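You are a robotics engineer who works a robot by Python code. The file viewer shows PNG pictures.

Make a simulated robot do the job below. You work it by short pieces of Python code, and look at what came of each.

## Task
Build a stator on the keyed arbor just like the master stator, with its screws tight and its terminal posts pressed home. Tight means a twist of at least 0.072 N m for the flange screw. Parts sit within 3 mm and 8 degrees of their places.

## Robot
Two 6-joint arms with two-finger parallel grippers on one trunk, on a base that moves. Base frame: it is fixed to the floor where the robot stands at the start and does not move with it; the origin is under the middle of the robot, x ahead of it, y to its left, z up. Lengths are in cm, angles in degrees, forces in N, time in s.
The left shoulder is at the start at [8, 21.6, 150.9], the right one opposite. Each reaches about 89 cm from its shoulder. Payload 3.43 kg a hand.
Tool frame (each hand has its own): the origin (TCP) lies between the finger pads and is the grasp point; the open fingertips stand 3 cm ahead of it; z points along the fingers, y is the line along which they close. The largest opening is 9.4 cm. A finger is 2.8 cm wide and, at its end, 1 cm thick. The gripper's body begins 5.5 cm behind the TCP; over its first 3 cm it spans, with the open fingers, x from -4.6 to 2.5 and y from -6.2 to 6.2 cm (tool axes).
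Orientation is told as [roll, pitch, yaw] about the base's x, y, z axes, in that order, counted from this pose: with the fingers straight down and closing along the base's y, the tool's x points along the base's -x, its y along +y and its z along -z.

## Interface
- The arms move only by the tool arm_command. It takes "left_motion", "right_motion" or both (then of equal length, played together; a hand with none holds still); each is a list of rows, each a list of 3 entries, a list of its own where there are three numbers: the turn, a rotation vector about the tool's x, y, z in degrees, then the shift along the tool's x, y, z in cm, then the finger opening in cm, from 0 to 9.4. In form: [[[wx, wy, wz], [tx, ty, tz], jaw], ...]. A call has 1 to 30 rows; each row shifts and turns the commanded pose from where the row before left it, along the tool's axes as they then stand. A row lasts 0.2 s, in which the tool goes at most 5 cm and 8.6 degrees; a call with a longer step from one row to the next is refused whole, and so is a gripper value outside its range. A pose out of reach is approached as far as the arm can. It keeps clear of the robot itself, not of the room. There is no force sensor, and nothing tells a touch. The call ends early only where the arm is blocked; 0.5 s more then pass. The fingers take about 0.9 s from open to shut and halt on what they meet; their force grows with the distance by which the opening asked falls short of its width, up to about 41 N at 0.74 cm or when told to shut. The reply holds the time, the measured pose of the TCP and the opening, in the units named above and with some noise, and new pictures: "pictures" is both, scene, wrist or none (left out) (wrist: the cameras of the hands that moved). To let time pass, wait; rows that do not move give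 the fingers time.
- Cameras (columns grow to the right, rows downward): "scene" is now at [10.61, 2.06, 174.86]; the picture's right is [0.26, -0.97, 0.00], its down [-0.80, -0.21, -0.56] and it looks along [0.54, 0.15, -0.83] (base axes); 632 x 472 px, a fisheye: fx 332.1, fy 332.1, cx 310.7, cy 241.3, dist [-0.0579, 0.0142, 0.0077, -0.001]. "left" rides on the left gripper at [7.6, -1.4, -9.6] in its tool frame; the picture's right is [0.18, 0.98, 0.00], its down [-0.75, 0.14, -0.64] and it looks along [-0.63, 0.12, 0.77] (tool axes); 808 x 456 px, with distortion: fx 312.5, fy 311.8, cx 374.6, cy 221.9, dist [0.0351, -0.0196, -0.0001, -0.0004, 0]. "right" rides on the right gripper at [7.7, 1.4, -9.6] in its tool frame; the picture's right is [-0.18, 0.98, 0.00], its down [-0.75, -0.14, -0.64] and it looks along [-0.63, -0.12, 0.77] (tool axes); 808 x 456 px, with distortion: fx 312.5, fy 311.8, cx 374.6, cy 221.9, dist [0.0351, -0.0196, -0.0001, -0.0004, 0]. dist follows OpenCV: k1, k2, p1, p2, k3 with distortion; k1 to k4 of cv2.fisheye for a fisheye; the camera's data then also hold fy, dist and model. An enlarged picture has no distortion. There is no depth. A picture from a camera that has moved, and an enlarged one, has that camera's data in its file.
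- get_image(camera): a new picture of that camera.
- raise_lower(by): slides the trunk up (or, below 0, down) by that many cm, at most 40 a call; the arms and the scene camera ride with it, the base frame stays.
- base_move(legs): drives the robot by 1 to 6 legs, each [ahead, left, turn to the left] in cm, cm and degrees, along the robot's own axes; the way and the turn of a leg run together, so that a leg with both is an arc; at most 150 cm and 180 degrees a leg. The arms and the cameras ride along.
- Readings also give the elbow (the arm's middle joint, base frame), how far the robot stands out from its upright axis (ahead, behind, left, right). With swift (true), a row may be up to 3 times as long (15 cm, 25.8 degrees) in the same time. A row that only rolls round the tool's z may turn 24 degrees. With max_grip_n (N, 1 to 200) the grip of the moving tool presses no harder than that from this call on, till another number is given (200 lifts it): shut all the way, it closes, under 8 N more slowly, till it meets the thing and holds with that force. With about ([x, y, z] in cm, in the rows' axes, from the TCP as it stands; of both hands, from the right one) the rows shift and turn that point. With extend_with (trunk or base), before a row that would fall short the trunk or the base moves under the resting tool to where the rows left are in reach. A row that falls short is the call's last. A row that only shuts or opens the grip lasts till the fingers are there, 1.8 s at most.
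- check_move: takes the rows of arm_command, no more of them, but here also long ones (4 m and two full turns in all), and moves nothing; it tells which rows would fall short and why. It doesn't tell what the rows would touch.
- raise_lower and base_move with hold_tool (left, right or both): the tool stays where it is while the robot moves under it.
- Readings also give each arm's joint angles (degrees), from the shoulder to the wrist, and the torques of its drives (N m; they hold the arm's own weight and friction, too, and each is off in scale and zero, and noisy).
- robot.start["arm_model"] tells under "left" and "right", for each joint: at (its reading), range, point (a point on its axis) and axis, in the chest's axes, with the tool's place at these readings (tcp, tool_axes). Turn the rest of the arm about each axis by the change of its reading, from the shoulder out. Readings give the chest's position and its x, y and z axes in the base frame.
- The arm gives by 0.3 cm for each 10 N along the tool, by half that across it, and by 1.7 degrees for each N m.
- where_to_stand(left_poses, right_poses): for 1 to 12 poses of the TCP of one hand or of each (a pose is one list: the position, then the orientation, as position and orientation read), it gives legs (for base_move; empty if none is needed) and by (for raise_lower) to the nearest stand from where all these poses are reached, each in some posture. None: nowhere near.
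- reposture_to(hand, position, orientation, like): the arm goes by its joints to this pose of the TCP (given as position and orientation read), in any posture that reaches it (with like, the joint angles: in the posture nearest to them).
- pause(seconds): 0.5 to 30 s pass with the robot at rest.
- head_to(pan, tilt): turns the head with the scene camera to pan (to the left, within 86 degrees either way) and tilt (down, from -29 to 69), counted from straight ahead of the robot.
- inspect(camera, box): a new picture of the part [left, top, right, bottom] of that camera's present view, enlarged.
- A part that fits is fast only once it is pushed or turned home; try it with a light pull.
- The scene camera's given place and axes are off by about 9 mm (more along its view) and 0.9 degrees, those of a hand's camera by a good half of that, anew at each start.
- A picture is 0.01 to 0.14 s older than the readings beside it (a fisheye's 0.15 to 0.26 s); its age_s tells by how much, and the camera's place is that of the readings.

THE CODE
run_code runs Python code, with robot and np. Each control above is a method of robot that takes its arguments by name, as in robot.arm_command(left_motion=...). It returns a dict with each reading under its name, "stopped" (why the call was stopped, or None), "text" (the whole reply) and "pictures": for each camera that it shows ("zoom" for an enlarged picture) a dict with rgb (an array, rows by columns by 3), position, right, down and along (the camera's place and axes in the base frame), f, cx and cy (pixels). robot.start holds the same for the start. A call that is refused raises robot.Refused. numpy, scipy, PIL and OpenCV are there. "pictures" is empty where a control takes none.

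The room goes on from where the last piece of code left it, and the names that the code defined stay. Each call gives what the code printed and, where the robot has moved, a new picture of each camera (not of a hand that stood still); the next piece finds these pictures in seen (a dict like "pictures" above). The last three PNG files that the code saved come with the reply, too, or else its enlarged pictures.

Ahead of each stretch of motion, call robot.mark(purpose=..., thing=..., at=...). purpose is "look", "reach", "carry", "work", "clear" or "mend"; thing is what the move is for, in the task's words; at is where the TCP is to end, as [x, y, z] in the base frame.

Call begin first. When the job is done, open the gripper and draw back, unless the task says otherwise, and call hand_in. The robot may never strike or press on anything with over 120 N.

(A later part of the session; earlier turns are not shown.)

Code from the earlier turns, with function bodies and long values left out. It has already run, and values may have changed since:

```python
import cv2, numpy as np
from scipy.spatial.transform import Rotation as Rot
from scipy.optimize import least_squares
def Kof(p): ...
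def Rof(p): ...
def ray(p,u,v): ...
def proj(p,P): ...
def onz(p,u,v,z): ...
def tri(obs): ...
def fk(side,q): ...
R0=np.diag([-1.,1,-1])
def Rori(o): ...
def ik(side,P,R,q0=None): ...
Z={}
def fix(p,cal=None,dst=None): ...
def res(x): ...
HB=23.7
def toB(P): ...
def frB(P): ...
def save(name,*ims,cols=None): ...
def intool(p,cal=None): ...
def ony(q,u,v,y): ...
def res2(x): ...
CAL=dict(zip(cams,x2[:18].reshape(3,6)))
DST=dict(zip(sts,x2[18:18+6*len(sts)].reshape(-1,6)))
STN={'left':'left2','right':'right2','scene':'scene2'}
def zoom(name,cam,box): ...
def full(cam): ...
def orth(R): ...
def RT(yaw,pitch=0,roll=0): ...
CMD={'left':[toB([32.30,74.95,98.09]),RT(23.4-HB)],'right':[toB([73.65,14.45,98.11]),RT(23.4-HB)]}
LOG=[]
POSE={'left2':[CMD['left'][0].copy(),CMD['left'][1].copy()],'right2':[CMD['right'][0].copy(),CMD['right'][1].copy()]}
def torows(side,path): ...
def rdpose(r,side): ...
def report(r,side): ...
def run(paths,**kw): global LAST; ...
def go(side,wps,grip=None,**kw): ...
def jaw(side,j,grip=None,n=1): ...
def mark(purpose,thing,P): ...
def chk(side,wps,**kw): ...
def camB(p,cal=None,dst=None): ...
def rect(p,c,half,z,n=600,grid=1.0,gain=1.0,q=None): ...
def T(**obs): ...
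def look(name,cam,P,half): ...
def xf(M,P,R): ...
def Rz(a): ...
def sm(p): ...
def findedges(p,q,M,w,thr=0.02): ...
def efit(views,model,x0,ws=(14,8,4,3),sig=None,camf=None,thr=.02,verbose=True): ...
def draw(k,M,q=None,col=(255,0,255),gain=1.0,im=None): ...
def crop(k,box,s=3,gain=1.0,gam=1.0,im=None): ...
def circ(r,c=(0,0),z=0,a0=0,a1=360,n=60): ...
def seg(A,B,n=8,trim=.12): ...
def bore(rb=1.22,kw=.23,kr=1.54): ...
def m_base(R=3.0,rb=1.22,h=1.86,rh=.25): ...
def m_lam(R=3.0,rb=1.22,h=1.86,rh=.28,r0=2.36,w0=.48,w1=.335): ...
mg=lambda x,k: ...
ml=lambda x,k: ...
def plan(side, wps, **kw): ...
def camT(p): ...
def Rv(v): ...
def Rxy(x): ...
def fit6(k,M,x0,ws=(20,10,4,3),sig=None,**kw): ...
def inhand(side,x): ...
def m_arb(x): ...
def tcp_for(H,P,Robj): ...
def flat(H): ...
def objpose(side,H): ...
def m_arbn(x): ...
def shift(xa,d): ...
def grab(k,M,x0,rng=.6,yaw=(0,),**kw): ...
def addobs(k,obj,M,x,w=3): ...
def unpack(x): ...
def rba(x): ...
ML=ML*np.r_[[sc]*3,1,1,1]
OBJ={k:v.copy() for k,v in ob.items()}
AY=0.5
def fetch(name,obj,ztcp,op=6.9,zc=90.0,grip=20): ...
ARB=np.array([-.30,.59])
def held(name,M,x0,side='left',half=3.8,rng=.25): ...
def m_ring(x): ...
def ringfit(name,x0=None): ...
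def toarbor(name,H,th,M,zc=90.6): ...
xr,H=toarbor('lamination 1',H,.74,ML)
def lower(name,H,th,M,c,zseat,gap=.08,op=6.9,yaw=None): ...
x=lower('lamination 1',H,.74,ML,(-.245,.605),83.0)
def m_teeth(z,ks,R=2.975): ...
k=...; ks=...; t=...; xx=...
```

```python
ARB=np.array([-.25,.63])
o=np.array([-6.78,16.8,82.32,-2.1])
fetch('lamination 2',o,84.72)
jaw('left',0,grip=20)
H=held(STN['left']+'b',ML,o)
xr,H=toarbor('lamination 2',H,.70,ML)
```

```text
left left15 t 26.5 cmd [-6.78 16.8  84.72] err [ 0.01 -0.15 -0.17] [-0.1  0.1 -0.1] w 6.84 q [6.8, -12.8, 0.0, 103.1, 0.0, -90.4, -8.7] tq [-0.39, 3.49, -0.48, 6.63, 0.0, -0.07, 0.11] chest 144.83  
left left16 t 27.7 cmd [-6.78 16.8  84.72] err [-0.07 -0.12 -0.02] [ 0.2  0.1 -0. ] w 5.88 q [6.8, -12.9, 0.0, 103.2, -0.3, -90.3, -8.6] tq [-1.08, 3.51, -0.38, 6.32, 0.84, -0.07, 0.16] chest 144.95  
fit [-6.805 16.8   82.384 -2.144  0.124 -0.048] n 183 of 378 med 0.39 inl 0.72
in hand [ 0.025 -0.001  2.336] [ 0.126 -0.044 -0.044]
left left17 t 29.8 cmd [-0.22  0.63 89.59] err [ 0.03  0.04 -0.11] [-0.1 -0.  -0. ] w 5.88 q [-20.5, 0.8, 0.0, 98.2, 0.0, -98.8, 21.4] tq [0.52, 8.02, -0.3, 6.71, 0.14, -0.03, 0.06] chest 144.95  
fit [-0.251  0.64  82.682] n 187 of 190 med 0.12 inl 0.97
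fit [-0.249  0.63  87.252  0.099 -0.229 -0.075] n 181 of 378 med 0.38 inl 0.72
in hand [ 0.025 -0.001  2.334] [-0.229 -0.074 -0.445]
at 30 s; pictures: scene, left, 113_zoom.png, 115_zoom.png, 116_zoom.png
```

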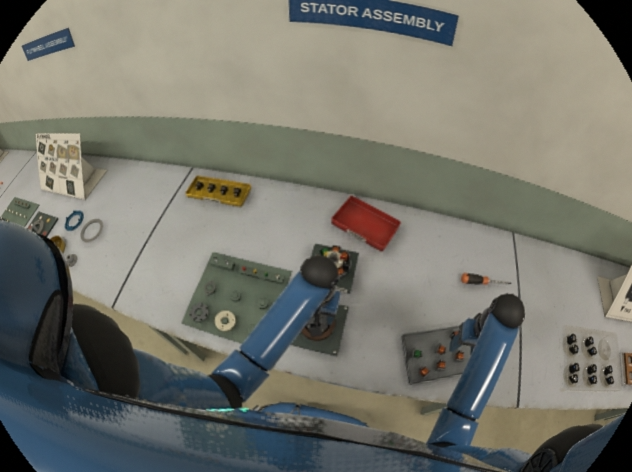

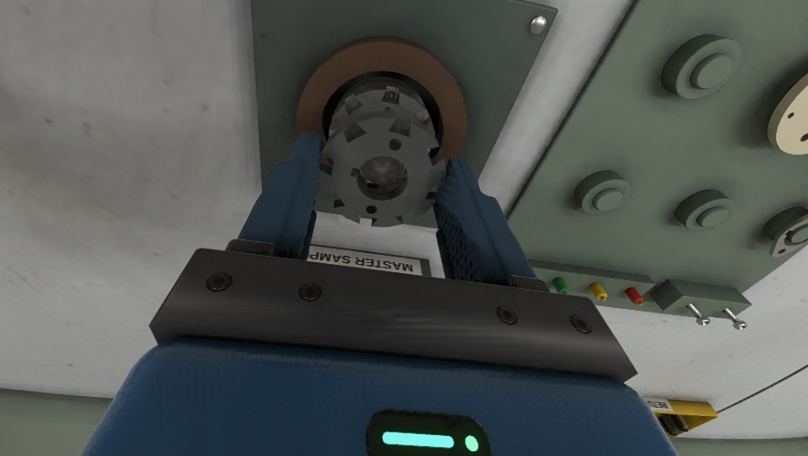

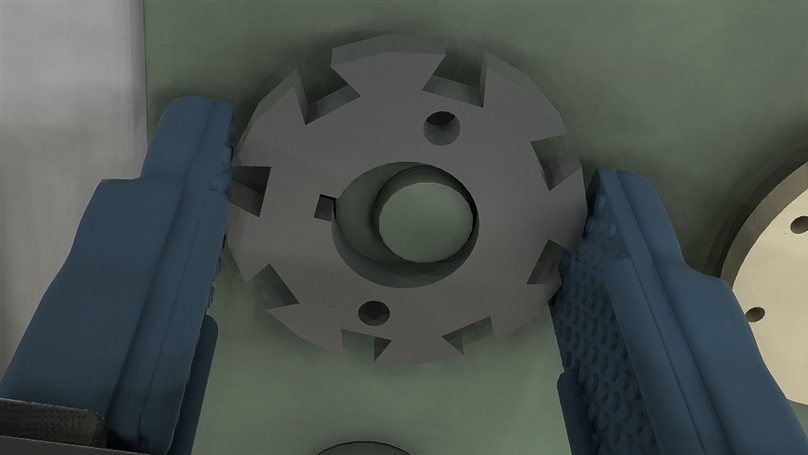

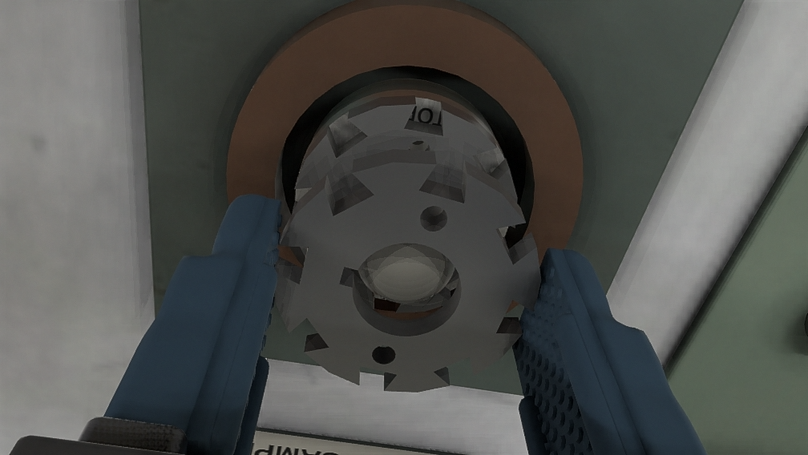

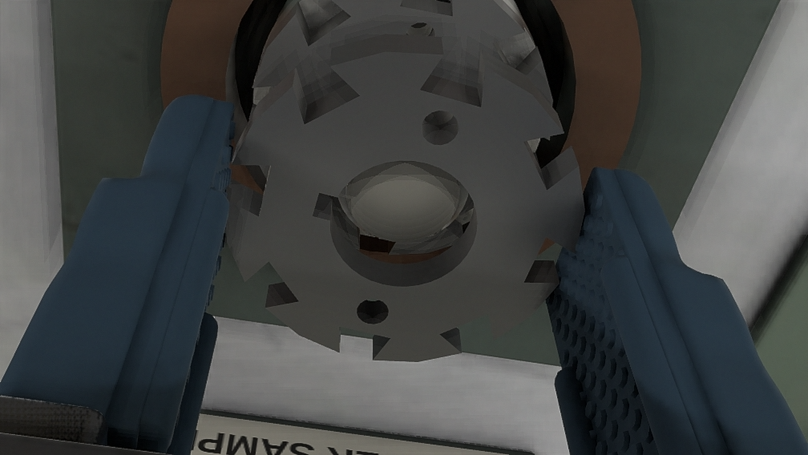

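```python
def held(name,M,x0,side='left',half=3.8,rng=.25,yaw=(0,),new=True):
    if new: look(name,side,x0[:3],half)
    x=fit6(name,M,grab(name,M,x0,rng=rng,yaw=yaw),ws=(4,3)); H=inhand(side,x); print('in hand',H[0],np.degrees(Rot.from_matrix(R0@H[1]).as_rotvec())); return H
H=held('left17b',ML,objpose('left',H),rng=.1,yaw=np.arange(-12,12.1,1),new=False)
x=objpose('left',H); save('a',draw('left17b',xf(ML,x[:3],Rxy(x)),gain=1.5))
```

```text
fit [-0.24   0.631 87.237 -5.278 -0.068 -0.008] n 343 of 378 med 0.1 inl 0.95
in hand [0.015 0.001 2.349] [-0.068 -0.011 -5.821]
at 30 s; pictures: a.png
```

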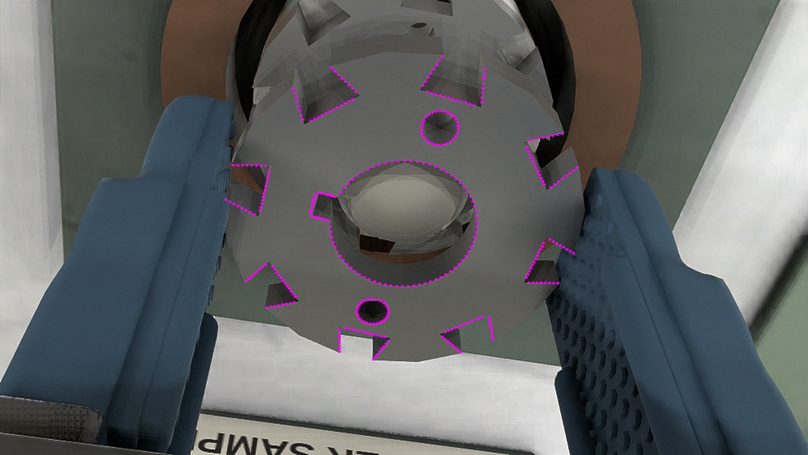

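```python
x=lower('lamination 2',H,.70,ML,(-.245,.645),83.58)
```

```text
left left18 t 31.4 cmd [-0.23  0.65 86.71] err [ 0.02  0.05 -0.06] [-0.1 -0.1  0.2] w 5.88 q [-20.5, 0.8, 0.0, 93.3, 0.0, -94.0, 27.2] tq [-0.86, 8.66, -0.55, 6.16, 0.04, -0.08, 0.15] chest 144.89  
fit [-0.247  0.644 84.362  0.494 -0.081 -0.012] n 300 of 378 med 0.11 inl 0.95
in hand [ 0.017 -0.     2.347] [-0.082 -0.007 -5.827]
left left19 t 32.2 cmd [-0.23  0.65 86.71] err [ 0.1  -0.01  0.03] [-0.1 -0.1  0.2] w 6.87 q [-20.6, 0.7, 0.0, 93.3, 0.0, -93.9, 27.3] tq [-0.2, 8.12, -0.02, 6.01, 0.02, -0.03, -0.02] chest 144.89  
fit [-0.153  0.708 82.566] n 156 of 190 med 0.14 inl 0.95
fit [-0.147  0.701 84.24   0.525 -0.053  0.132] n 312 of 378 med 0.13 inl 0.92
over ring [ 0.007 -0.007  1.674]
at 32 s; pictures: scene, left, 119_zoom.png, 121_zoom.png
```

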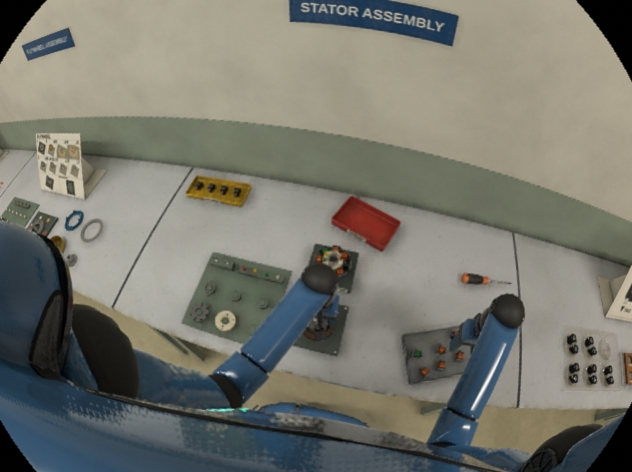

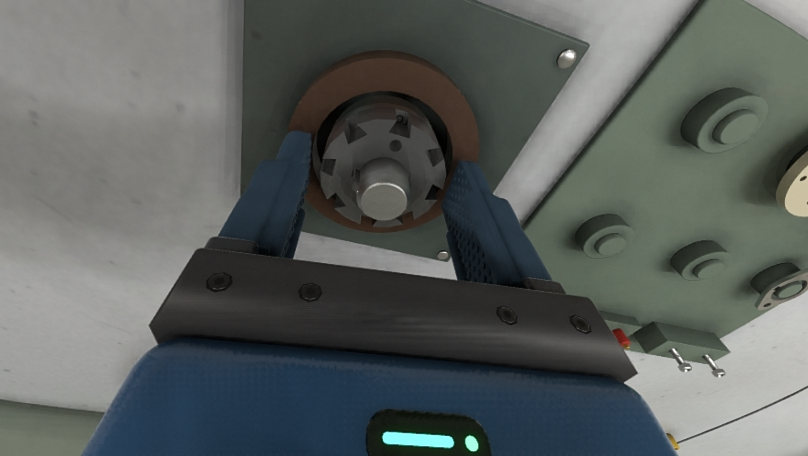

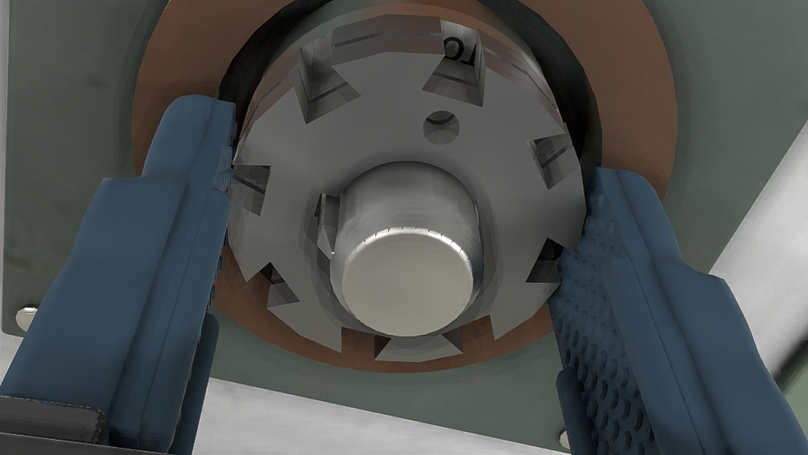

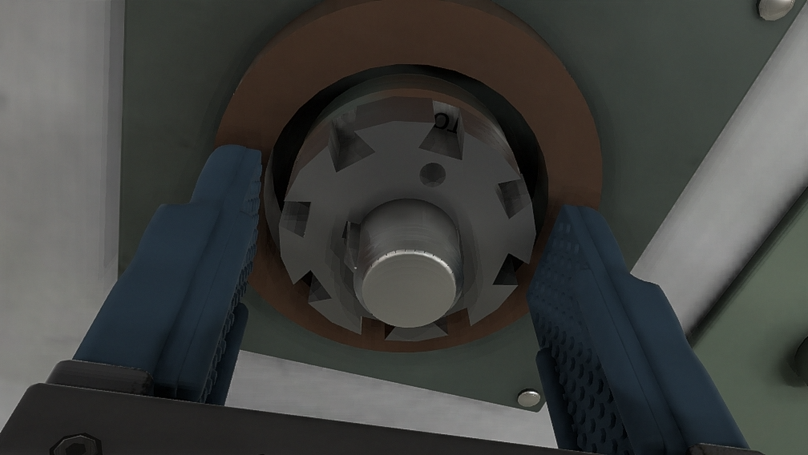

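```python
ARB=np.array([-.22,.66])
o=np.array([-7.15,34.0,82.3,-3.4])
fetch('lamination 3',o,84.72)
jaw('left',0,grip=20)
H=held(STN['left']+'b',ML,o,yaw=np.arange(-10,10.1,1))
look(STN['left']+'c','left',(-7.06,25.5,82.25),4)
kc=STN['left']+'c'
xr,H=toarbor('lamination 3',H,.70,ML)
```

```text
left left20 t 35.2 cmd [-7.15 34.   84.72] err [-0.27 -0.15 -0.04] [ 0.1  0.1 -0. ] w 6.87 q [37.6, -3.0, 0.0, 93.8, -0.1, -90.7, -40.9] tq [-0.18, 6.45, -0.19, 6.92, -0.09, -0.13, 0.1] chest 144.89  
left left21 t 36.4 cmd [-7.15 34.   84.72] err [-0.06 -0.32 -0.08] [ 0.1  0.1 -0. ] w 5.89 q [37.5, -3.0, 0.0, 93.8, -0.1, -90.7, -40.7] tq [-0.37, 6.77, -0.29, 6.45, 0.08, -0.15, 0.04] chest 144.89  
fit [-6.995 33.992 82.352 -3.299 -0.093  0.007] n 370 of 378 med 0.07 inl 1.0
in hand [-0.155  0.002  2.368] [-0.093  0.002  0.101]
left left22 t 39.2 cmd [-0.37  0.66 89.62] err [-0.04 -0.15  0.04] [-0.   0.1  0. ] w 5.9 q [-20.7, 0.5, 0.0, 98.8, 0.1, -99.4, 21.4] tq [-0.23, 7.77, -0.26, 6.94, 0.09, 0.02, 0.01] chest 144.89  
fit [-0.174  0.704 82.486] n 188 of 190 med 0.13 inl 0.96
fit [-0.213  0.66  87.252  0.506 -0.069 -0.002] n 344 of 378 med 0.1 inl 0.96
in hand [-0.162  0.001  2.366] [-0.069 -0.002  0.107]
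at 39 s; pictures: scene, left, 126_zoom.png, 128_zoom.png, 129_zoom.png
```

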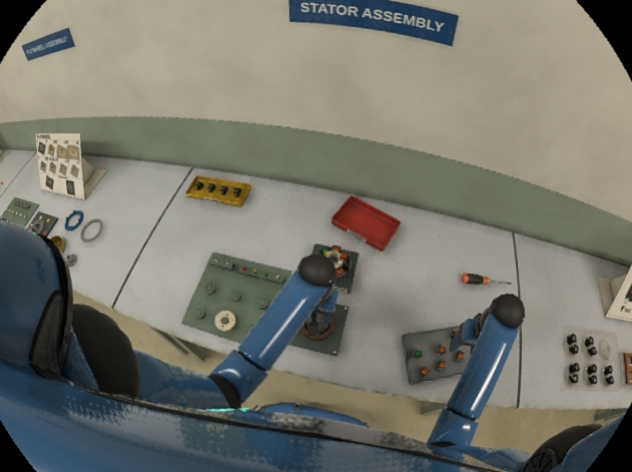

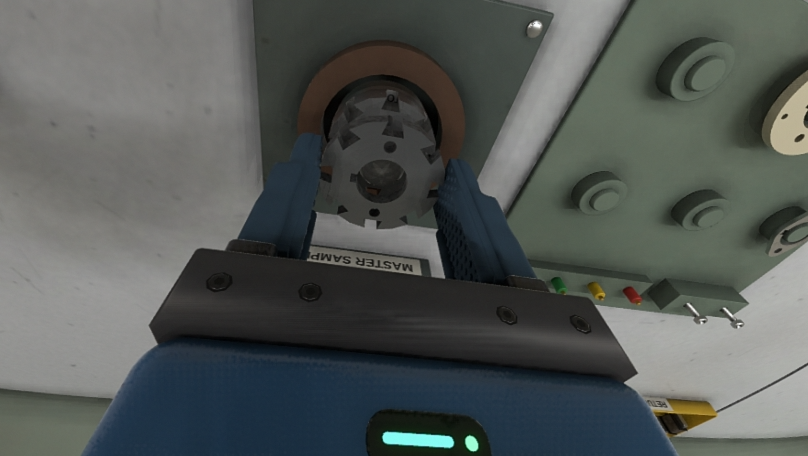

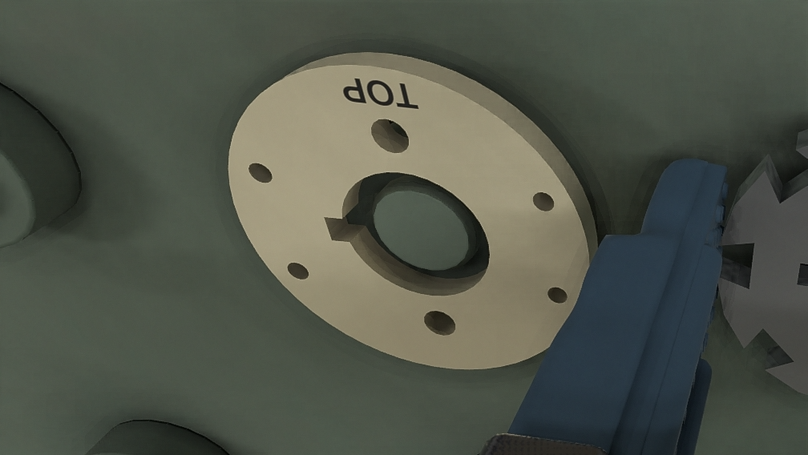

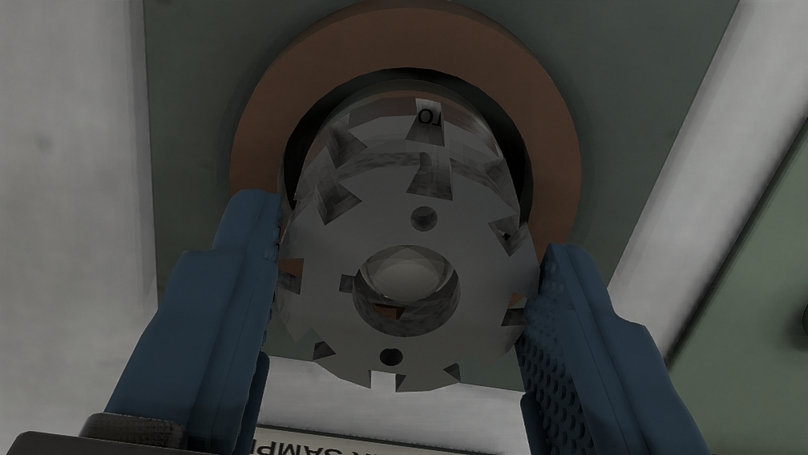

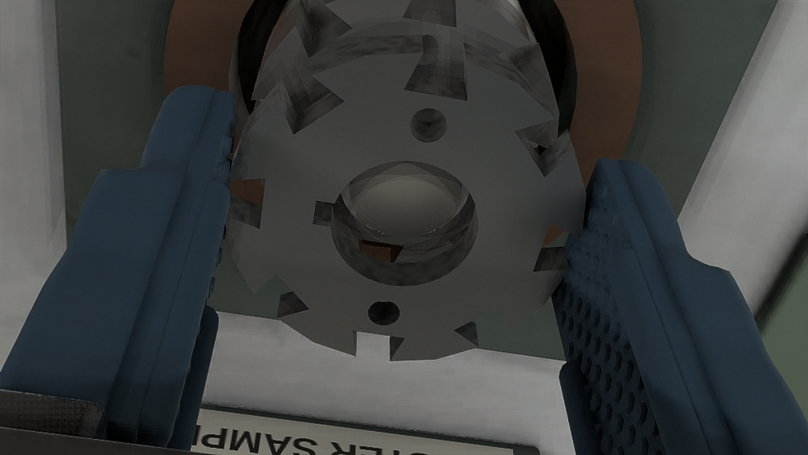

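```python
x=lower('lamination 3',H,.70,ML,(-.16,.705),84.18)
```

```text
left left23 t 40.3 cmd [-0.32  0.7  87.33] err [-0.01  0.03  0.09] [-0.2  0.1  0. ] w 5.9 q [-20.4, 0.6, 0.0, 94.7, 0.2, -95.3, 21.1] tq [0.39, 7.7, -0.35, 6.74, 0.12, 0.38, 0.07] chest 144.89  
fit [-0.162  0.706 84.963  0.49  -0.086  0.225] n 318 of 378 med 0.12 inl 0.97
in hand [-0.161  0.002  2.364] [-0.084  0.225  0.097]
left left24 t 41.1 cmd [-0.32  0.7  87.33] err [ 0.15 -0.02 -0.08] [-0.2  0.1  0. ] w 6.87 q [-20.4, 0.6, 0.0, 94.5, 0.2, -95.0, 21.1] tq [-0.38, 8.0, -0.31, 6.27, -0.06, -0.17, 0.06] chest 144.88  
fit [-0.247  0.699 82.628] n 147 of 190 med 0.15 inl 0.93
fit [-0.207  0.714 84.991  0.482  0.188 -0.072] n 333 of 378 med 0.12 inl 0.95
over ring [0.04  0.015 2.363]
at 41 s; pictures: scene, left, 132_zoom.png, 134_zoom.png
```

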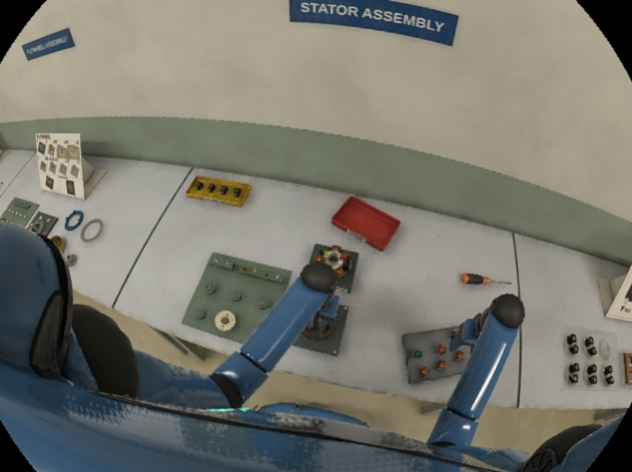

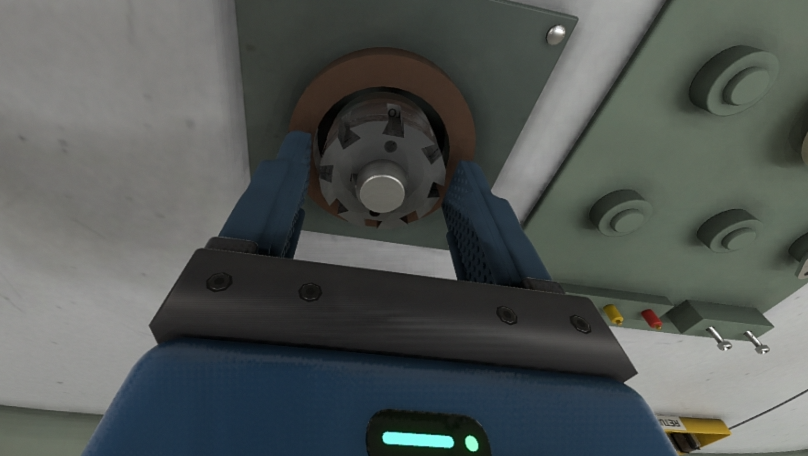

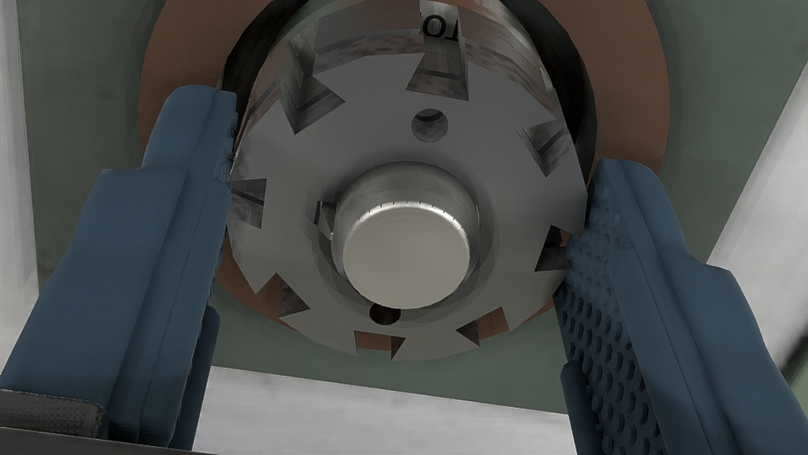

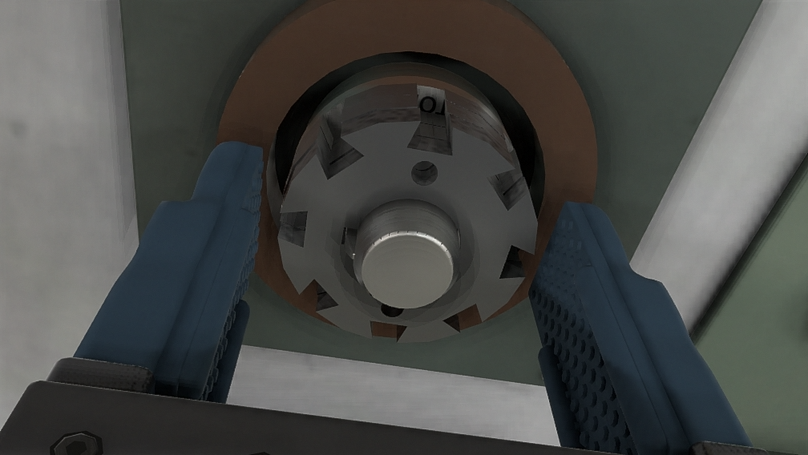

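```python
# right camera: start from the fingertip solution
FR=[('rf1',(469,28),1,-4.7),('rf1',(537,156),-1,-4.7),('rf2',(257,61),1,4.7),('rf2',(256,199),-1,4.7),('r3_d',(64,66),1,-2.495),('r3_d',(164,313),-1,-2.495),('r3_b',(607,298),1,2.495),('r3_c',(724,304),1,-2.495)]
def rf(x): return np.concatenate([proj(intool(Z[k],x[:6]),[sx*1.353,y+np.sign(y)*.059,3.0])[0]-uv for k,uv,sx,y in FR]+[x[3:6]/.3])
s=least_squares(rf,CAL['right']); print(s.x,s.fun.round(1),CAL['right'])
CAL['right']=s.x.copy()
for k in list(DST):
    if k.startswith('right'): DST.pop(k)
print(T(r3_b=(666,157),r1_tray=(425,218)),T(r3_b=(649,104),r1_tray=(473,201)),T(r3_b=(52,178),r1_tray=(97,237)),T(r3_b=(518,298),r1_tray=(384,309)),T(r3_b=(527,182),r1_tray=(348,235)))
save('a',rect(Z['r3_b'],(-0.5,-37.5),2.2,82.5,660,grid=.5,gain=1.6),rect(Z['r3_b'],(-1.2,-43),2.2,82.5,660,grid=.5,gain=1.6))
save('b',rect(Z['full_right3'],(0,-39),14,82.5,900,grid=2,gain=1.4))
```

```text
[ 0.81  -0.616  0.436 -0.067  0.199 -0.169] [-0.6 -0.6 -0.6  0.3  0.4  0.4  2.1 -4.  -1.1 -1.8  0.8  1.7 -1.9  2.8  1.6 -0.5 -0.2  0.7 -0.6] [ 0.717 -0.61   0.51   0.004  0.571  0.097]
(array([ -1.35, -34.14,  82.76]), [0.08, 0.08]) (array([ -1.3 , -34.18,  80.63]), [0.07, 0.07]) (array([ -2.57, -42.91,  82.72]), [0.04, 0.04]) (array([  0.37, -36.56,  83.03]), [0.04, 0.04]) (array([ -1.42, -36.16,  83.03]), [0.05, 0.05])
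at 41 s; pictures: a.png, b.png
```

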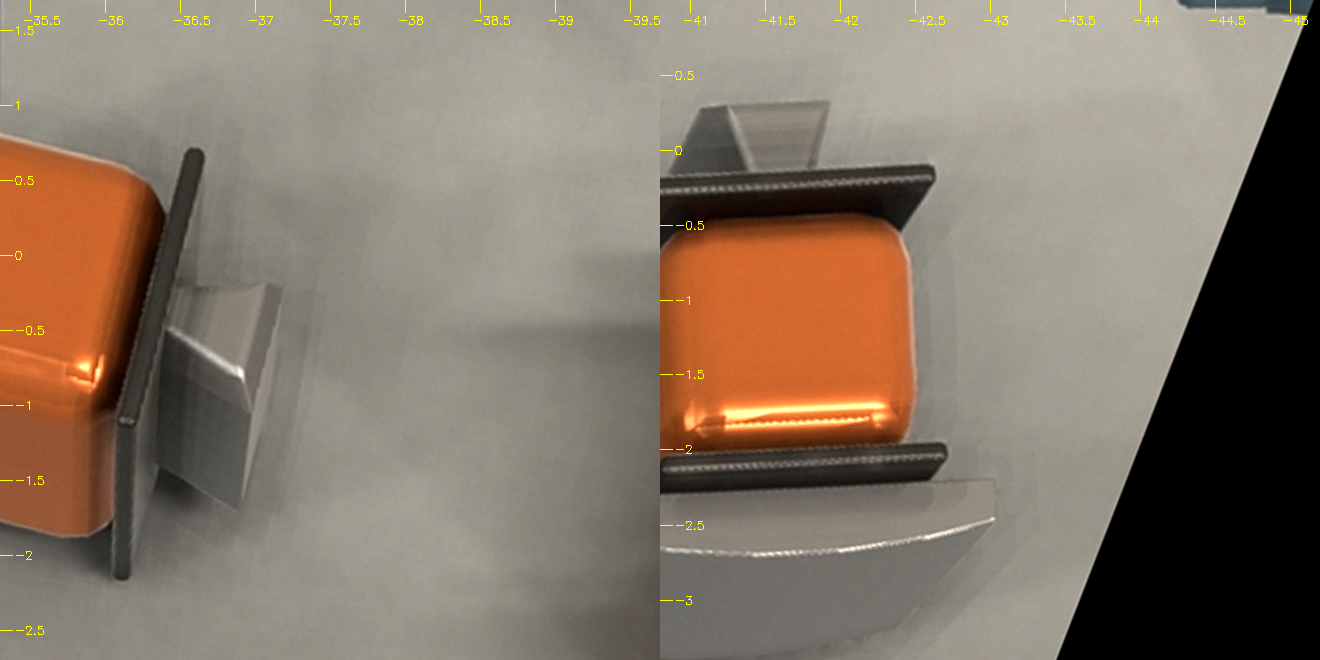

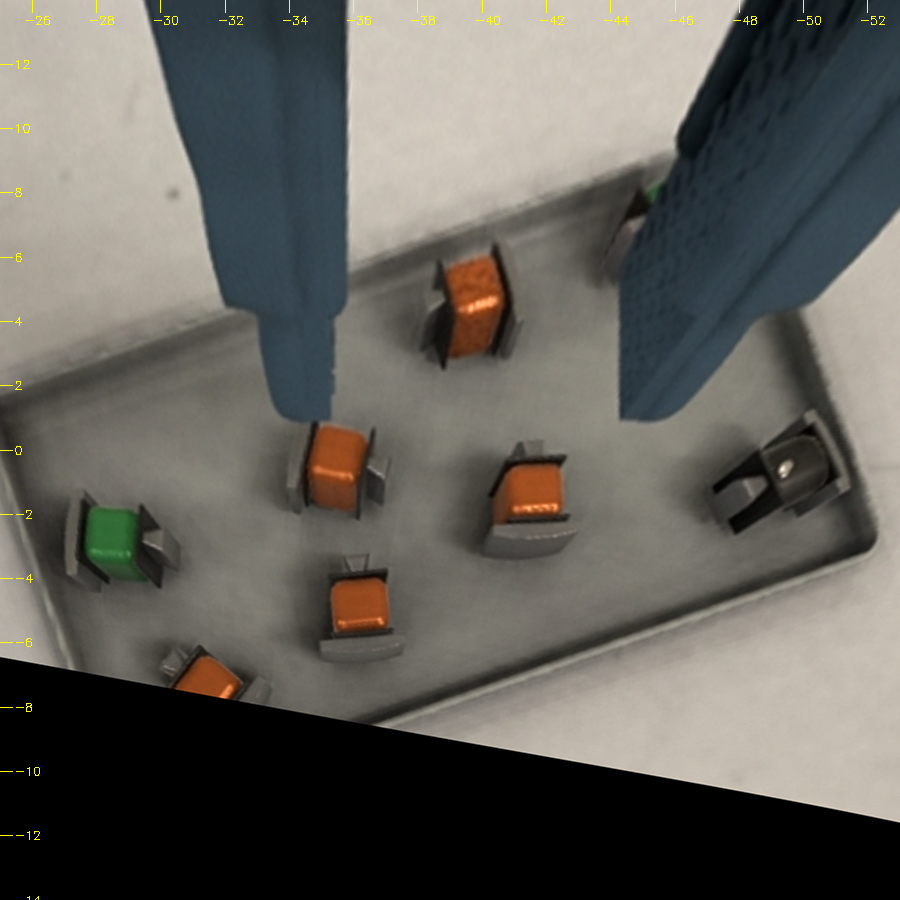

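```python
PD0=dict(d0=2.52,dw0=.33,dw1=.2,d1=2.42,dw2=.44,hc=.3,a0=3.08,a1=3.18,b0=4.85,b1=4.95,wf=.93,hf=.25,s0=4.97,s1=5.25,s2=5.45,ws=1.35,hs=2.1)
def m_pole(d):
    g=type('g',(),d);o=[]
    for s in(1,-1):
        o+=[seg((g.s0,s*g.ws,0),(g.s1,s*g.ws,0),5,.2),seg((g.s0,s*g.ws,0),(g.s0,s*g.ws,-g.hs),14),seg((g.s1,s*g.ws,0),(g.s1,s*g.ws,-g.hs),14),
            seg((g.d0,s*g.dw0,0),(g.a0,s*g.dw1,0),8),seg((g.d1,s*g.dw2,-g.hc),(g.d1,s*g.dw2,-g.hs+g.hc),14),seg((g.d0,s*g.dw0,0),(g.d1,s*g.dw2,-g.hc),4,.2)]
        for x in(g.a0,g.a1,g.b0,g.b1): o+=[seg((x,s*g.wf,g.hf),(x,s*g.wf,-g.hs-g.hf),12)]
        for x0,x1 in((g.a0,g.a1),(g.b0,g.b1)): o+=[seg((x0,s*g.wf,g.hf),(x1,s*g.wf,g.hf),2,.35)]
    for x in(g.a0,g.a1,g.b0,g.b1): o+=[seg((x,-g.wf,g.hf),(x,g.wf,g.hf),20,.06)]
    o+=[seg((g.a0,-g.wf,-g.hs-g.hf),(g.a0,g.wf,-g.hs-g.hf),14)]
    o+=[seg((g.s0,-g.ws,0),(g.s0,g.ws,0),26,.04),seg((g.d0,-g.dw0,0),(g.d0,g.dw0,0),10),seg((g.d1,-g.dw2,-g.hc),(g.d1,g.dw2,-g.hc),10)]
    y=np.linspace(-.95,.95,26)*g.ws;k=(g.s2-g.s1)/g.ws**2;t=np.c_[-2*k*y,np.ones(26),np.zeros(26)];t/=np.linalg.norm(t,axis=1)[:,None]
    o+=[np.c_[g.s2-k*y*y,y,np.zeros(26),t],np.c_[g.s2-k*y*y,y,np.full(26,-g.hs),t]]
    M=np.concatenate(o);M[:,0]-=4.0;return M     # origin: 4 cm out from the stator's axis, at the shoe's top
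def pboxes(d):
    g=type('g',(),d);e=.015
    b=[((g.a0+e,-g.wf+e,-g.hs-g.hf+e),(g.a1-e,g.wf-e,g.hf-e)),((g.b0+e,-g.wf+e,-g.hs-g.hf+e),(g.b1-e,g.wf-e,g.hf-e)),((3.25,-.85,-2.25),(4.8,.85,.12)),
       ((g.s0+e,-g.ws+e,-g.hs+e),(g.s1-e,g.ws-e,-e)),((g.s0+e,-.8,-g.hs+e),(g.s2-.09,.8,-e)),((g.d0+e,-g.dw1,-g.hs+e),(g.a0,g.dw1,-e)),((g.d1+e,-g.dw2+.06,-g.hs+g.hc),(g.d1+.15,g.dw2-.06,-g.hc-e))]
    return [(np.array(a)-[4,0,0],np.array(c)-[4,0,0]) for a,c in b]
def hidden(P,cam,boxes):
    D=cam-P;D=np.where(abs(D)<1e-9,1e-9,D);h=np.zeros(len(P),bool)
    for lo,hi in boxes:
        t0=(lo-P)/D;t1=(hi-P)/D;a=np.minimum(t0,t1).max(1);b=np.maximum(t0,t1).min(1);h|=(b>np.maximum(a,1e-4))&(a<1)
    return h
def fboxes(w,m=.06):
    o=[]
    for s in(1,-1):
        for th,z1 in((1.05,3.0+m),(1.6,1.6)):
            y=sorted([s*(w/2-m+.05),s*(w/2+th+m)]);o.append((np.array([-1.4-m,y[0],-6]),np.array([1.4+m,y[1],z1])))
    return o+[(np.array([-4.6,-6.3,-12]),np.array([2.7,6.3,-5.3]))]
WID={}
def vis_f(k,W):
    p=Z[k]
    if p['st'] not in POSE: return np.ones(len(W),bool)
    P,R=POSE[p['st']];w=WID.get(p['st'])
    if w is None:
        l=[e for e in LOG if e[0]==p['cam'] and np.allclose(e[1],P) and np.allclose(e[2],R)]; w=l[-1][5][p['cam']+'_width'] if l else 9.4
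    return ~hidden((W[:,:3]-P)@R,(camB(p)['position']-P)@R,fboxes(w))
def vis_p(k,x,d):
    x=np.r_[x,np.zeros(6-len(x))];R=Rxy(x);M=m_pole(d);return ~hidden(M[:,:3],(camB(Z[k])['position']-x[:3])@R,pboxes(d))&vis_f(k,xf(M,x[:3],R))
PD=dict(PD0)
def fitpole(k,x0,rng=.4,yaw=np.arange(-9,9.1,3),sig=[1,1,.1,9,.01,.01],ws=(5,4,3)):
    x0=np.r_[x0,np.zeros(6-len(x0))];M=m_pole(PD)[vis_p(k,x0,PD)];x=grab(k,M,x0,rng=rng,yaw=yaw);M=m_pole(PD)[vis_p(k,x,PD)];x=fit6(k,M,x,ws=ws,sig=sig);return x,xf(M,x[:3],Rxy(x))
xC,WC=fitpole('r3_b',[-.4,-35.4,82.75,77]); xD,WD=fitpole('r3_b',[-1.25,-41.55,82.75,182])
xC1,WC1=fitpole('r1_tray',xC); xD1,WD1=fitpole('r1_tray',xD); xK,WK=fitpole('r3_c',[-.5,-49.6,82.75,-60])
save('a',draw('r3_b',np.r_[WC,WD],gain=1.5),draw('r1_tray',np.r_[WC1,WD1],gain=1.5),draw('r3_c',WK,gain=1.5),cols=2)
```

```text
fit [ -0.273 -35.493  82.866  75.58   -0.      0.   ] n 187 of 267 med 0.76 inl 0.63
fit [ -1.378 -41.563  82.881 183.477  -0.     -0.   ] n 227 of 293 med 0.64 inl 0.65
fit [ -0.352 -35.42   82.848  75.038  -0.001   0.   ] n 234 of 283 med 0.52 inl 0.73
fit [ -1.498 -41.387  82.99  183.368   0.     -0.   ] n 286 of 354 med 0.9 inl 0.58
fit [ -0.658 -49.443  82.856 -64.396  -0.     -0.   ] n 270 of 314 med 0.78 inl 0.62
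at 41 s; pictures: a.png
```

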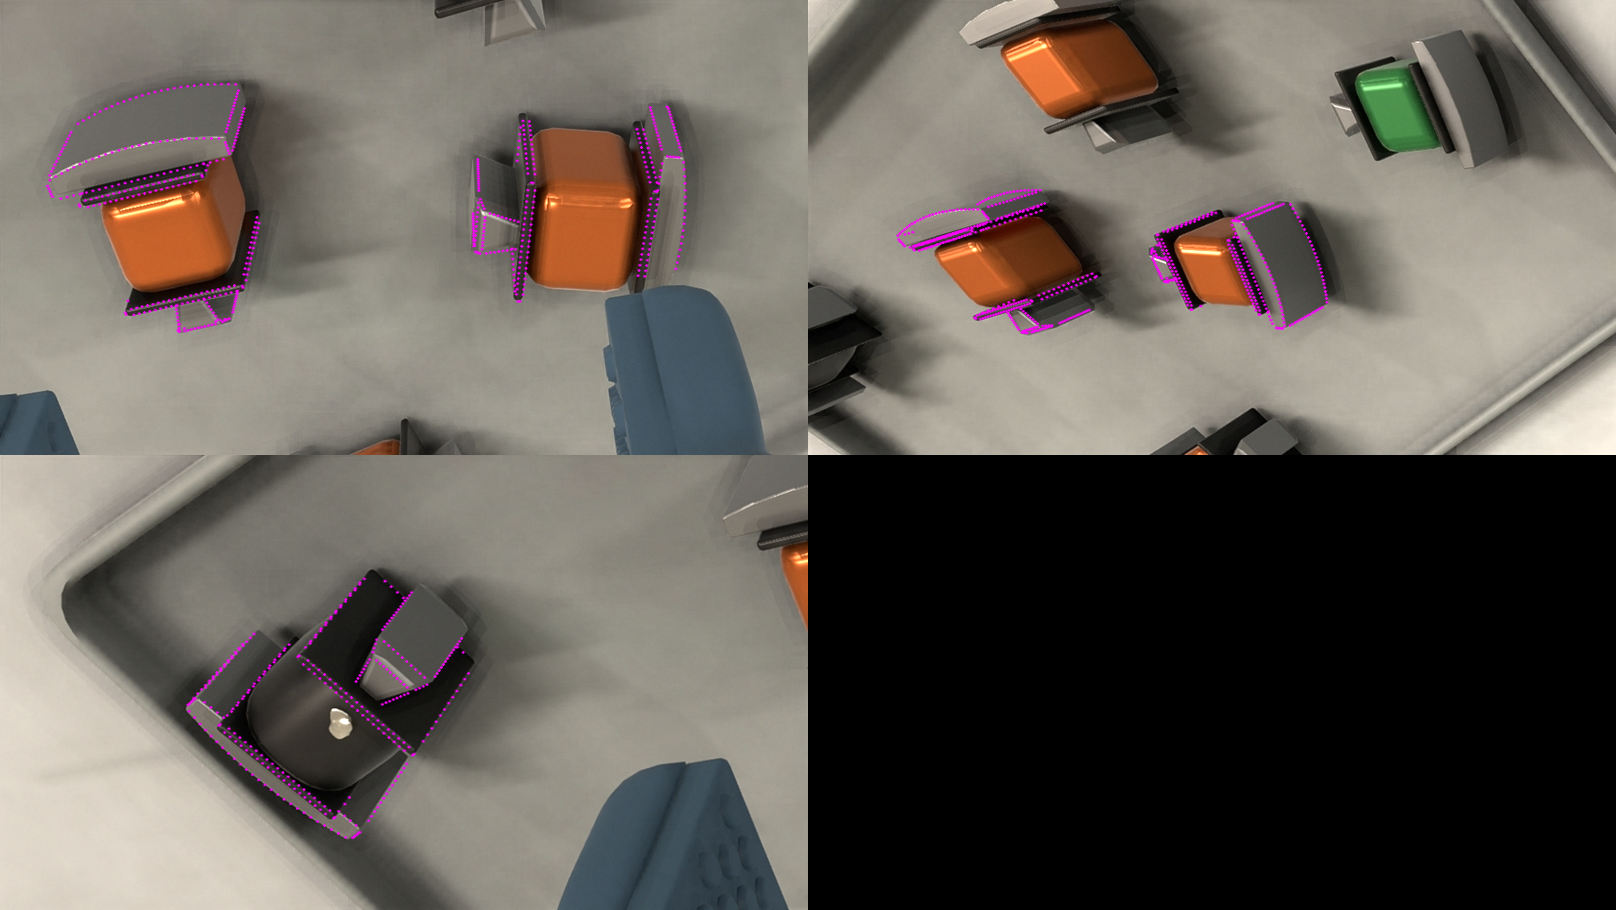

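```python
xE,WE=fitpole('r3_d',[5.3,-39.7,82.85,-73]); xE1,WE1=fitpole('r1_tray2',xE); xG2,WG2=fitpole('r1_tray2',[7.2,-45.7,82.85,-45],rng=1,yaw=np.arange(-30,30,4))
xB,WB=fitpole('r3_a',[-4.7,-36.2,82.85,182]); xG1,WG1=fitpole('r3_a',[-2.7,-28.6,82.85,88])
items=[('C','r3_b',xC),('C','r1_tray',xC1),('D','r3_b',xD),('D','r1_tray',xD1),('K','r3_c',xK),('E','r3_d',xE),('E','r1_tray2',xE1),('G2','r1_tray2',xG2),('B','r3_a',xB),('G1','r3_a',xG1),('G1','r1_tray',xG1)]
pn=['C','D','K','E','G2','B','G1']; dk=[k for k in PD0 if k!='a0']
masks=[vis_p(k,x,PD) for n,k,x in items]
views=sorted({k for _,k,_ in items})
def upk(x): return dict(PD0,**dict(zip(dk,x[:len(dk)]))),x[len(dk)],x[len(dk)+1:len(dk)+7],dict(zip(pn,x[len(dk)+7:].reshape(-1,3)))
def mod(x,k):
    d,z,_,ps=upk(x);M=m_pole(d)
    return np.concatenate([xf(M[m],np.r_[ps[n][:2],z],Rz(ps[n][2])) for (n,kk,_),m in zip(items,masks) if kk==k])
def cf(x,k): return camB(Z[k],None,upk(x)[2] if Z[k]['st']=='right1' else np.zeros(6))
x0=np.r_[[PD0[k] for k in dk],82.85,np.zeros(6),np.ravel([[x[0],x[1],x[3]] for n in pn for x in [[i[2] for i in items if i[0]==n][0]]])]
xx=efit(views,mod,x0,ws=(7,5,4,3,2.5),camf=cf,sig=np.r_[[.1]*len(dk),1,[.05]*3,[.05]*3,[5]*3*len(pn)])
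PD,ZP,d1_,PP=upk(xx); print({k:round(v,3) for k,v in PD.items()},ZP,d1_,PP)
save('a',*[draw(k,mod(xx,k),q=cf(xx,k),gain=1.5) for k in views],cols=2)
```

```text
fit [  4.776 -39.629  82.995 -74.244   0.      0.   ] n 234 of 294 med 0.54 inl 0.69
fit [  4.774 -39.494  82.974 -74.051  -0.      0.   ] n 316 of 341 med 0.38 inl 0.8
fit [  7.363 -45.841  82.88  -56.752  -0.      0.   ] n 272 of 307 med 0.47 inl 0.87
fit [ -4.875 -36.196  82.903 185.168  -0.     -0.   ] n 253 of 316 med 0.52 inl 0.63
fit [ -2.7   -28.571  82.818  84.851  -0.      0.   ] n 230 of 305 med 0.52 inl 0.74
fit [  2.486   0.347   0.143   2.387   0.443   0.253   3.204   4.89    5.019   0.931   0.284   5.052   5.335   5.501   1.343   2.073  82.552   0.104
  -0.     -0.087   0.085  -0.06    0.137  -0.153 -35.537  75.69   -1.223 -41.63  182.557  -0.543 -49.607 -64.286   5.051 -39.669 -74.157   7.637
 -45.957 -57.156  -4.763 -36.186 184.809  -2.621 -28.522  84.556] n 2984 of 3368 med 0.37 inl 0.85
{'d0': np.float64(2.486), 'dw0': np.float64(0.347), 'dw1': np.float64(0.143), 'd1': np.float64(2.387), 'dw2': np.float64(0.443), 'hc': np.float64(0.253), 'a0': 3.08, 'a1': np.float64(3.204), 'b0': np.float64(4.89), 'b1': np.float64(5.019), 'wf': np.float64(0.931), 'hf': np.float64(0.284), 's0': np.float64(5.052), 's1': np.float64(5.335), 's2': np.float64(5.501), 'ws': np.float64(1.343), 'hs': np.float64(2.073)} 82.55184506925274 [ 0.104 -0.    -0.087  0.085 -0.06   0.137] {'C': array([ -0.153, -35.537,  75.69 ]), 'D': array([ -1.223, -41.63 , 182.557]), 'K': array([ -0.543, -49.607, -64.286]), 'E': array([  5.051, -39.669, -74.157]), 'G2': array([  7.637, -45.957, -57.156]), 'B': array([ -4.763, -36.186, 184.809]), 'G1': array([ -2.621, -28.522,  84.556])}
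at 41 s; pictures: a.png
```

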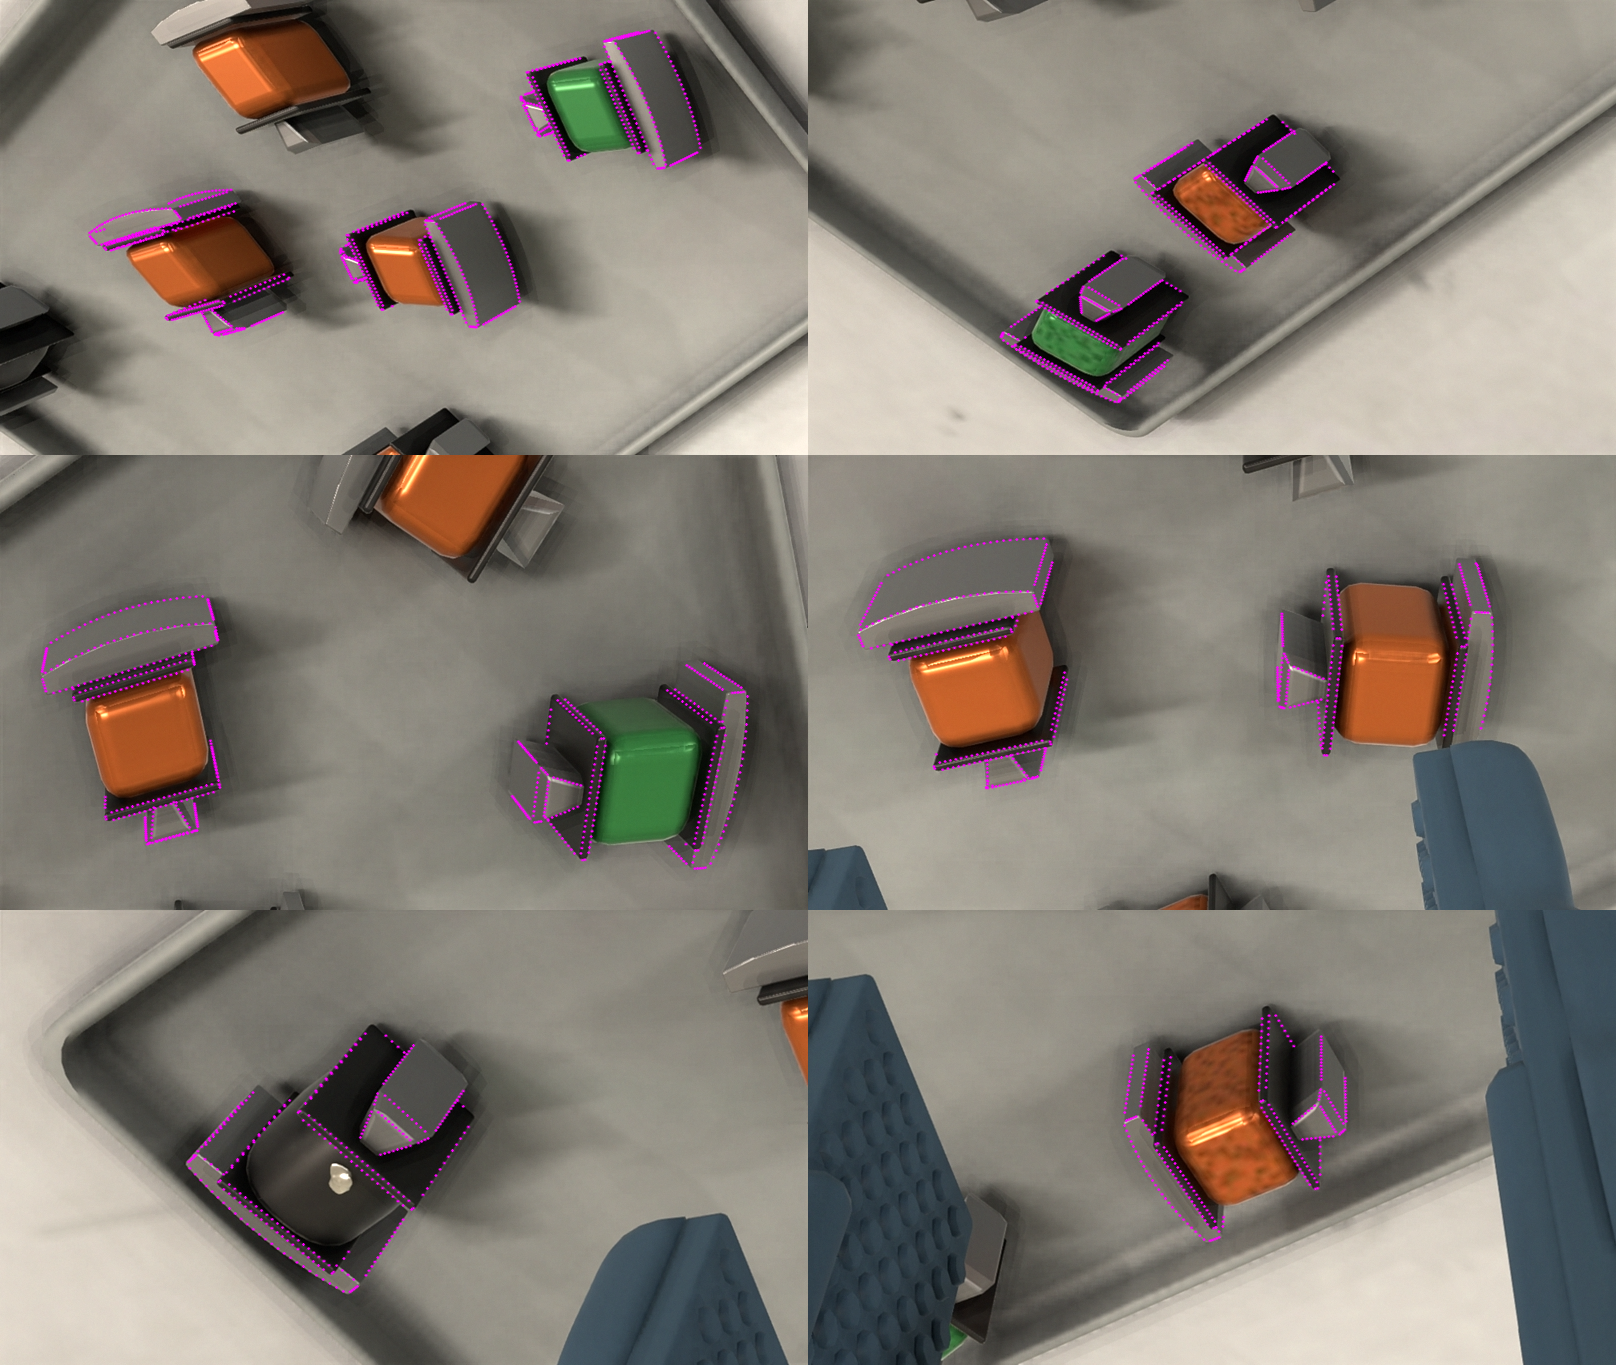

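```python
print(T(full1_right=(256,78),full_right2=(233,98),full_right3=(563,135),zt2=(717,208)),T(r3_c=(58,140),zt2=(90,385)))
xA,WA=fitpole('r3_a',[-7.3,-31.5,82.55,-130],rng=.8,yaw=np.arange(-24,25,4)); PP['A']=xA[[0,1,3]]
def m_board(R=2.99,hx=.955,hy=2.335,rp=.17,rh=.285):
    return np.r_[circ(R,n=150),bore(1.226,.233,1.562),circ(rh,(1.863,0),n=30),circ(rh,(-1.863,0),n=30),np.concatenate([circ(rp,(a*hx,b*hy),n=24) for a in(1,-1) for b in(1,-1)])]
xb=grab(kc,m_board(),[-7.0,25.5,82.25,.7],rng=.4)
xb=efit([kc],lambda x,k:xf(m_board(*x[4:]),x[:3],Rz(x[3])),np.r_[xb[:4],2.99,.955,2.335,.17,.285],ws=(5,4,3)); MC=m_board(*xb[4:])
tb=efit([kc],lambda x,k:xf(circ(xb[4],z=-x[0],a0=100,a1=200),xb[:3],Rz(xb[3])),[.55],ws=(8,4,3))
save('a',draw('r3_a',WA,gain=1.5),draw(kc,xf(MC,xb[:3],Rz(xb[3]))))
def ptcp(p,rev=False,z=82.55,r=6.08,dep=1.3):
    a=np.radians(p[2]); return np.array([p[0]+(r-4)*np.cos(a),p[1]+(r-4)*np.sin(a),z-dep+3]),(p[2]+(180 if rev else 0)+180)%360-180
CH=toB([29.6,.75,144.85])
def qof(side,P,yaw,q0=None):
    Rc=Rz(23.4-HB); R=RT(yaw) if np.isscalar(yaw) else yaw
    q,e=ik(side,Rc.T@(np.array(P)-CH),Rc.T@R,q0); return q.round(0),round(e,2)
for n in PP:
    P,y=ptcp(PP[n],n in 'BD'); print(n,P.round(2),round(y,1),qof('right',P,y),qof('right',P+[0,0,7],y)[0][5])
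```

```text
(array([  2.45, -23.65,  80.92]), [0.09, 0.05, 0.1, 0.14]) (array([ -2.46, -53.6 ,  80.79]), [0.07, 0.07])
fit [  -7.373  -31.388   82.535 -128.013    0.      -0.   ] n 184 of 315 med 0.33 inl 0.86
fit [-6.923 25.72  82.276  0.801  2.988  0.959  2.319  0.172  0.283] n 384 of 400 med 0.1 inl 0.97
fit [0.603] n 60 of 60 med 0.1 inl 1.0
C [  0.36 -33.52  84.25] 75.7 (array([  6.,  -1.,   0.,  91.,  -0., -90., -82.]), np.float64(0.0)) -102.0
D [ -3.3  -41.72  84.25] 2.6 (array([ 21.,  -3.,   0.,  93.,  -0., -90., -24.]), np.float64(0.0)) -103.0
K [  0.36 -51.48  84.25] -64.3 (array([ 32.,   9.,   0.,  79.,  -0., -88.,  32.]), np.float64(0.0)) -101.0
E [  5.62 -41.67  84.25] -74.2 (array([ 17.,  10.,   0.,  77.,  -0., -87.,  57.]), np.float64(0.0)) -100.0
G2 [  8.76 -47.7   84.25] -57.2 (array([ 23.,  19.,   0.,  64.,  -0., -84.,  34.]), np.float64(0.0)) -97.0
B [ -6.84 -36.36  84.25] 4.8 (array([ 14., -11.,   0., 101.,  -0., -90., -19.]), np.float64(0.0)) -102.0
G1 [ -2.42 -26.45  84.25] 84.6 (array([ -6.,  -5.,   0.,  95.,  -0., -90., -79.]), np.float64(0.0)) -103.0
A [ -8.65 -33.03  84.25] -128.0 (array([  7., -15.,   0., 104.,  -0., -89., 120.]), np.float64(0.0)) -102.0
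at 41 s; pictures: a.png
```

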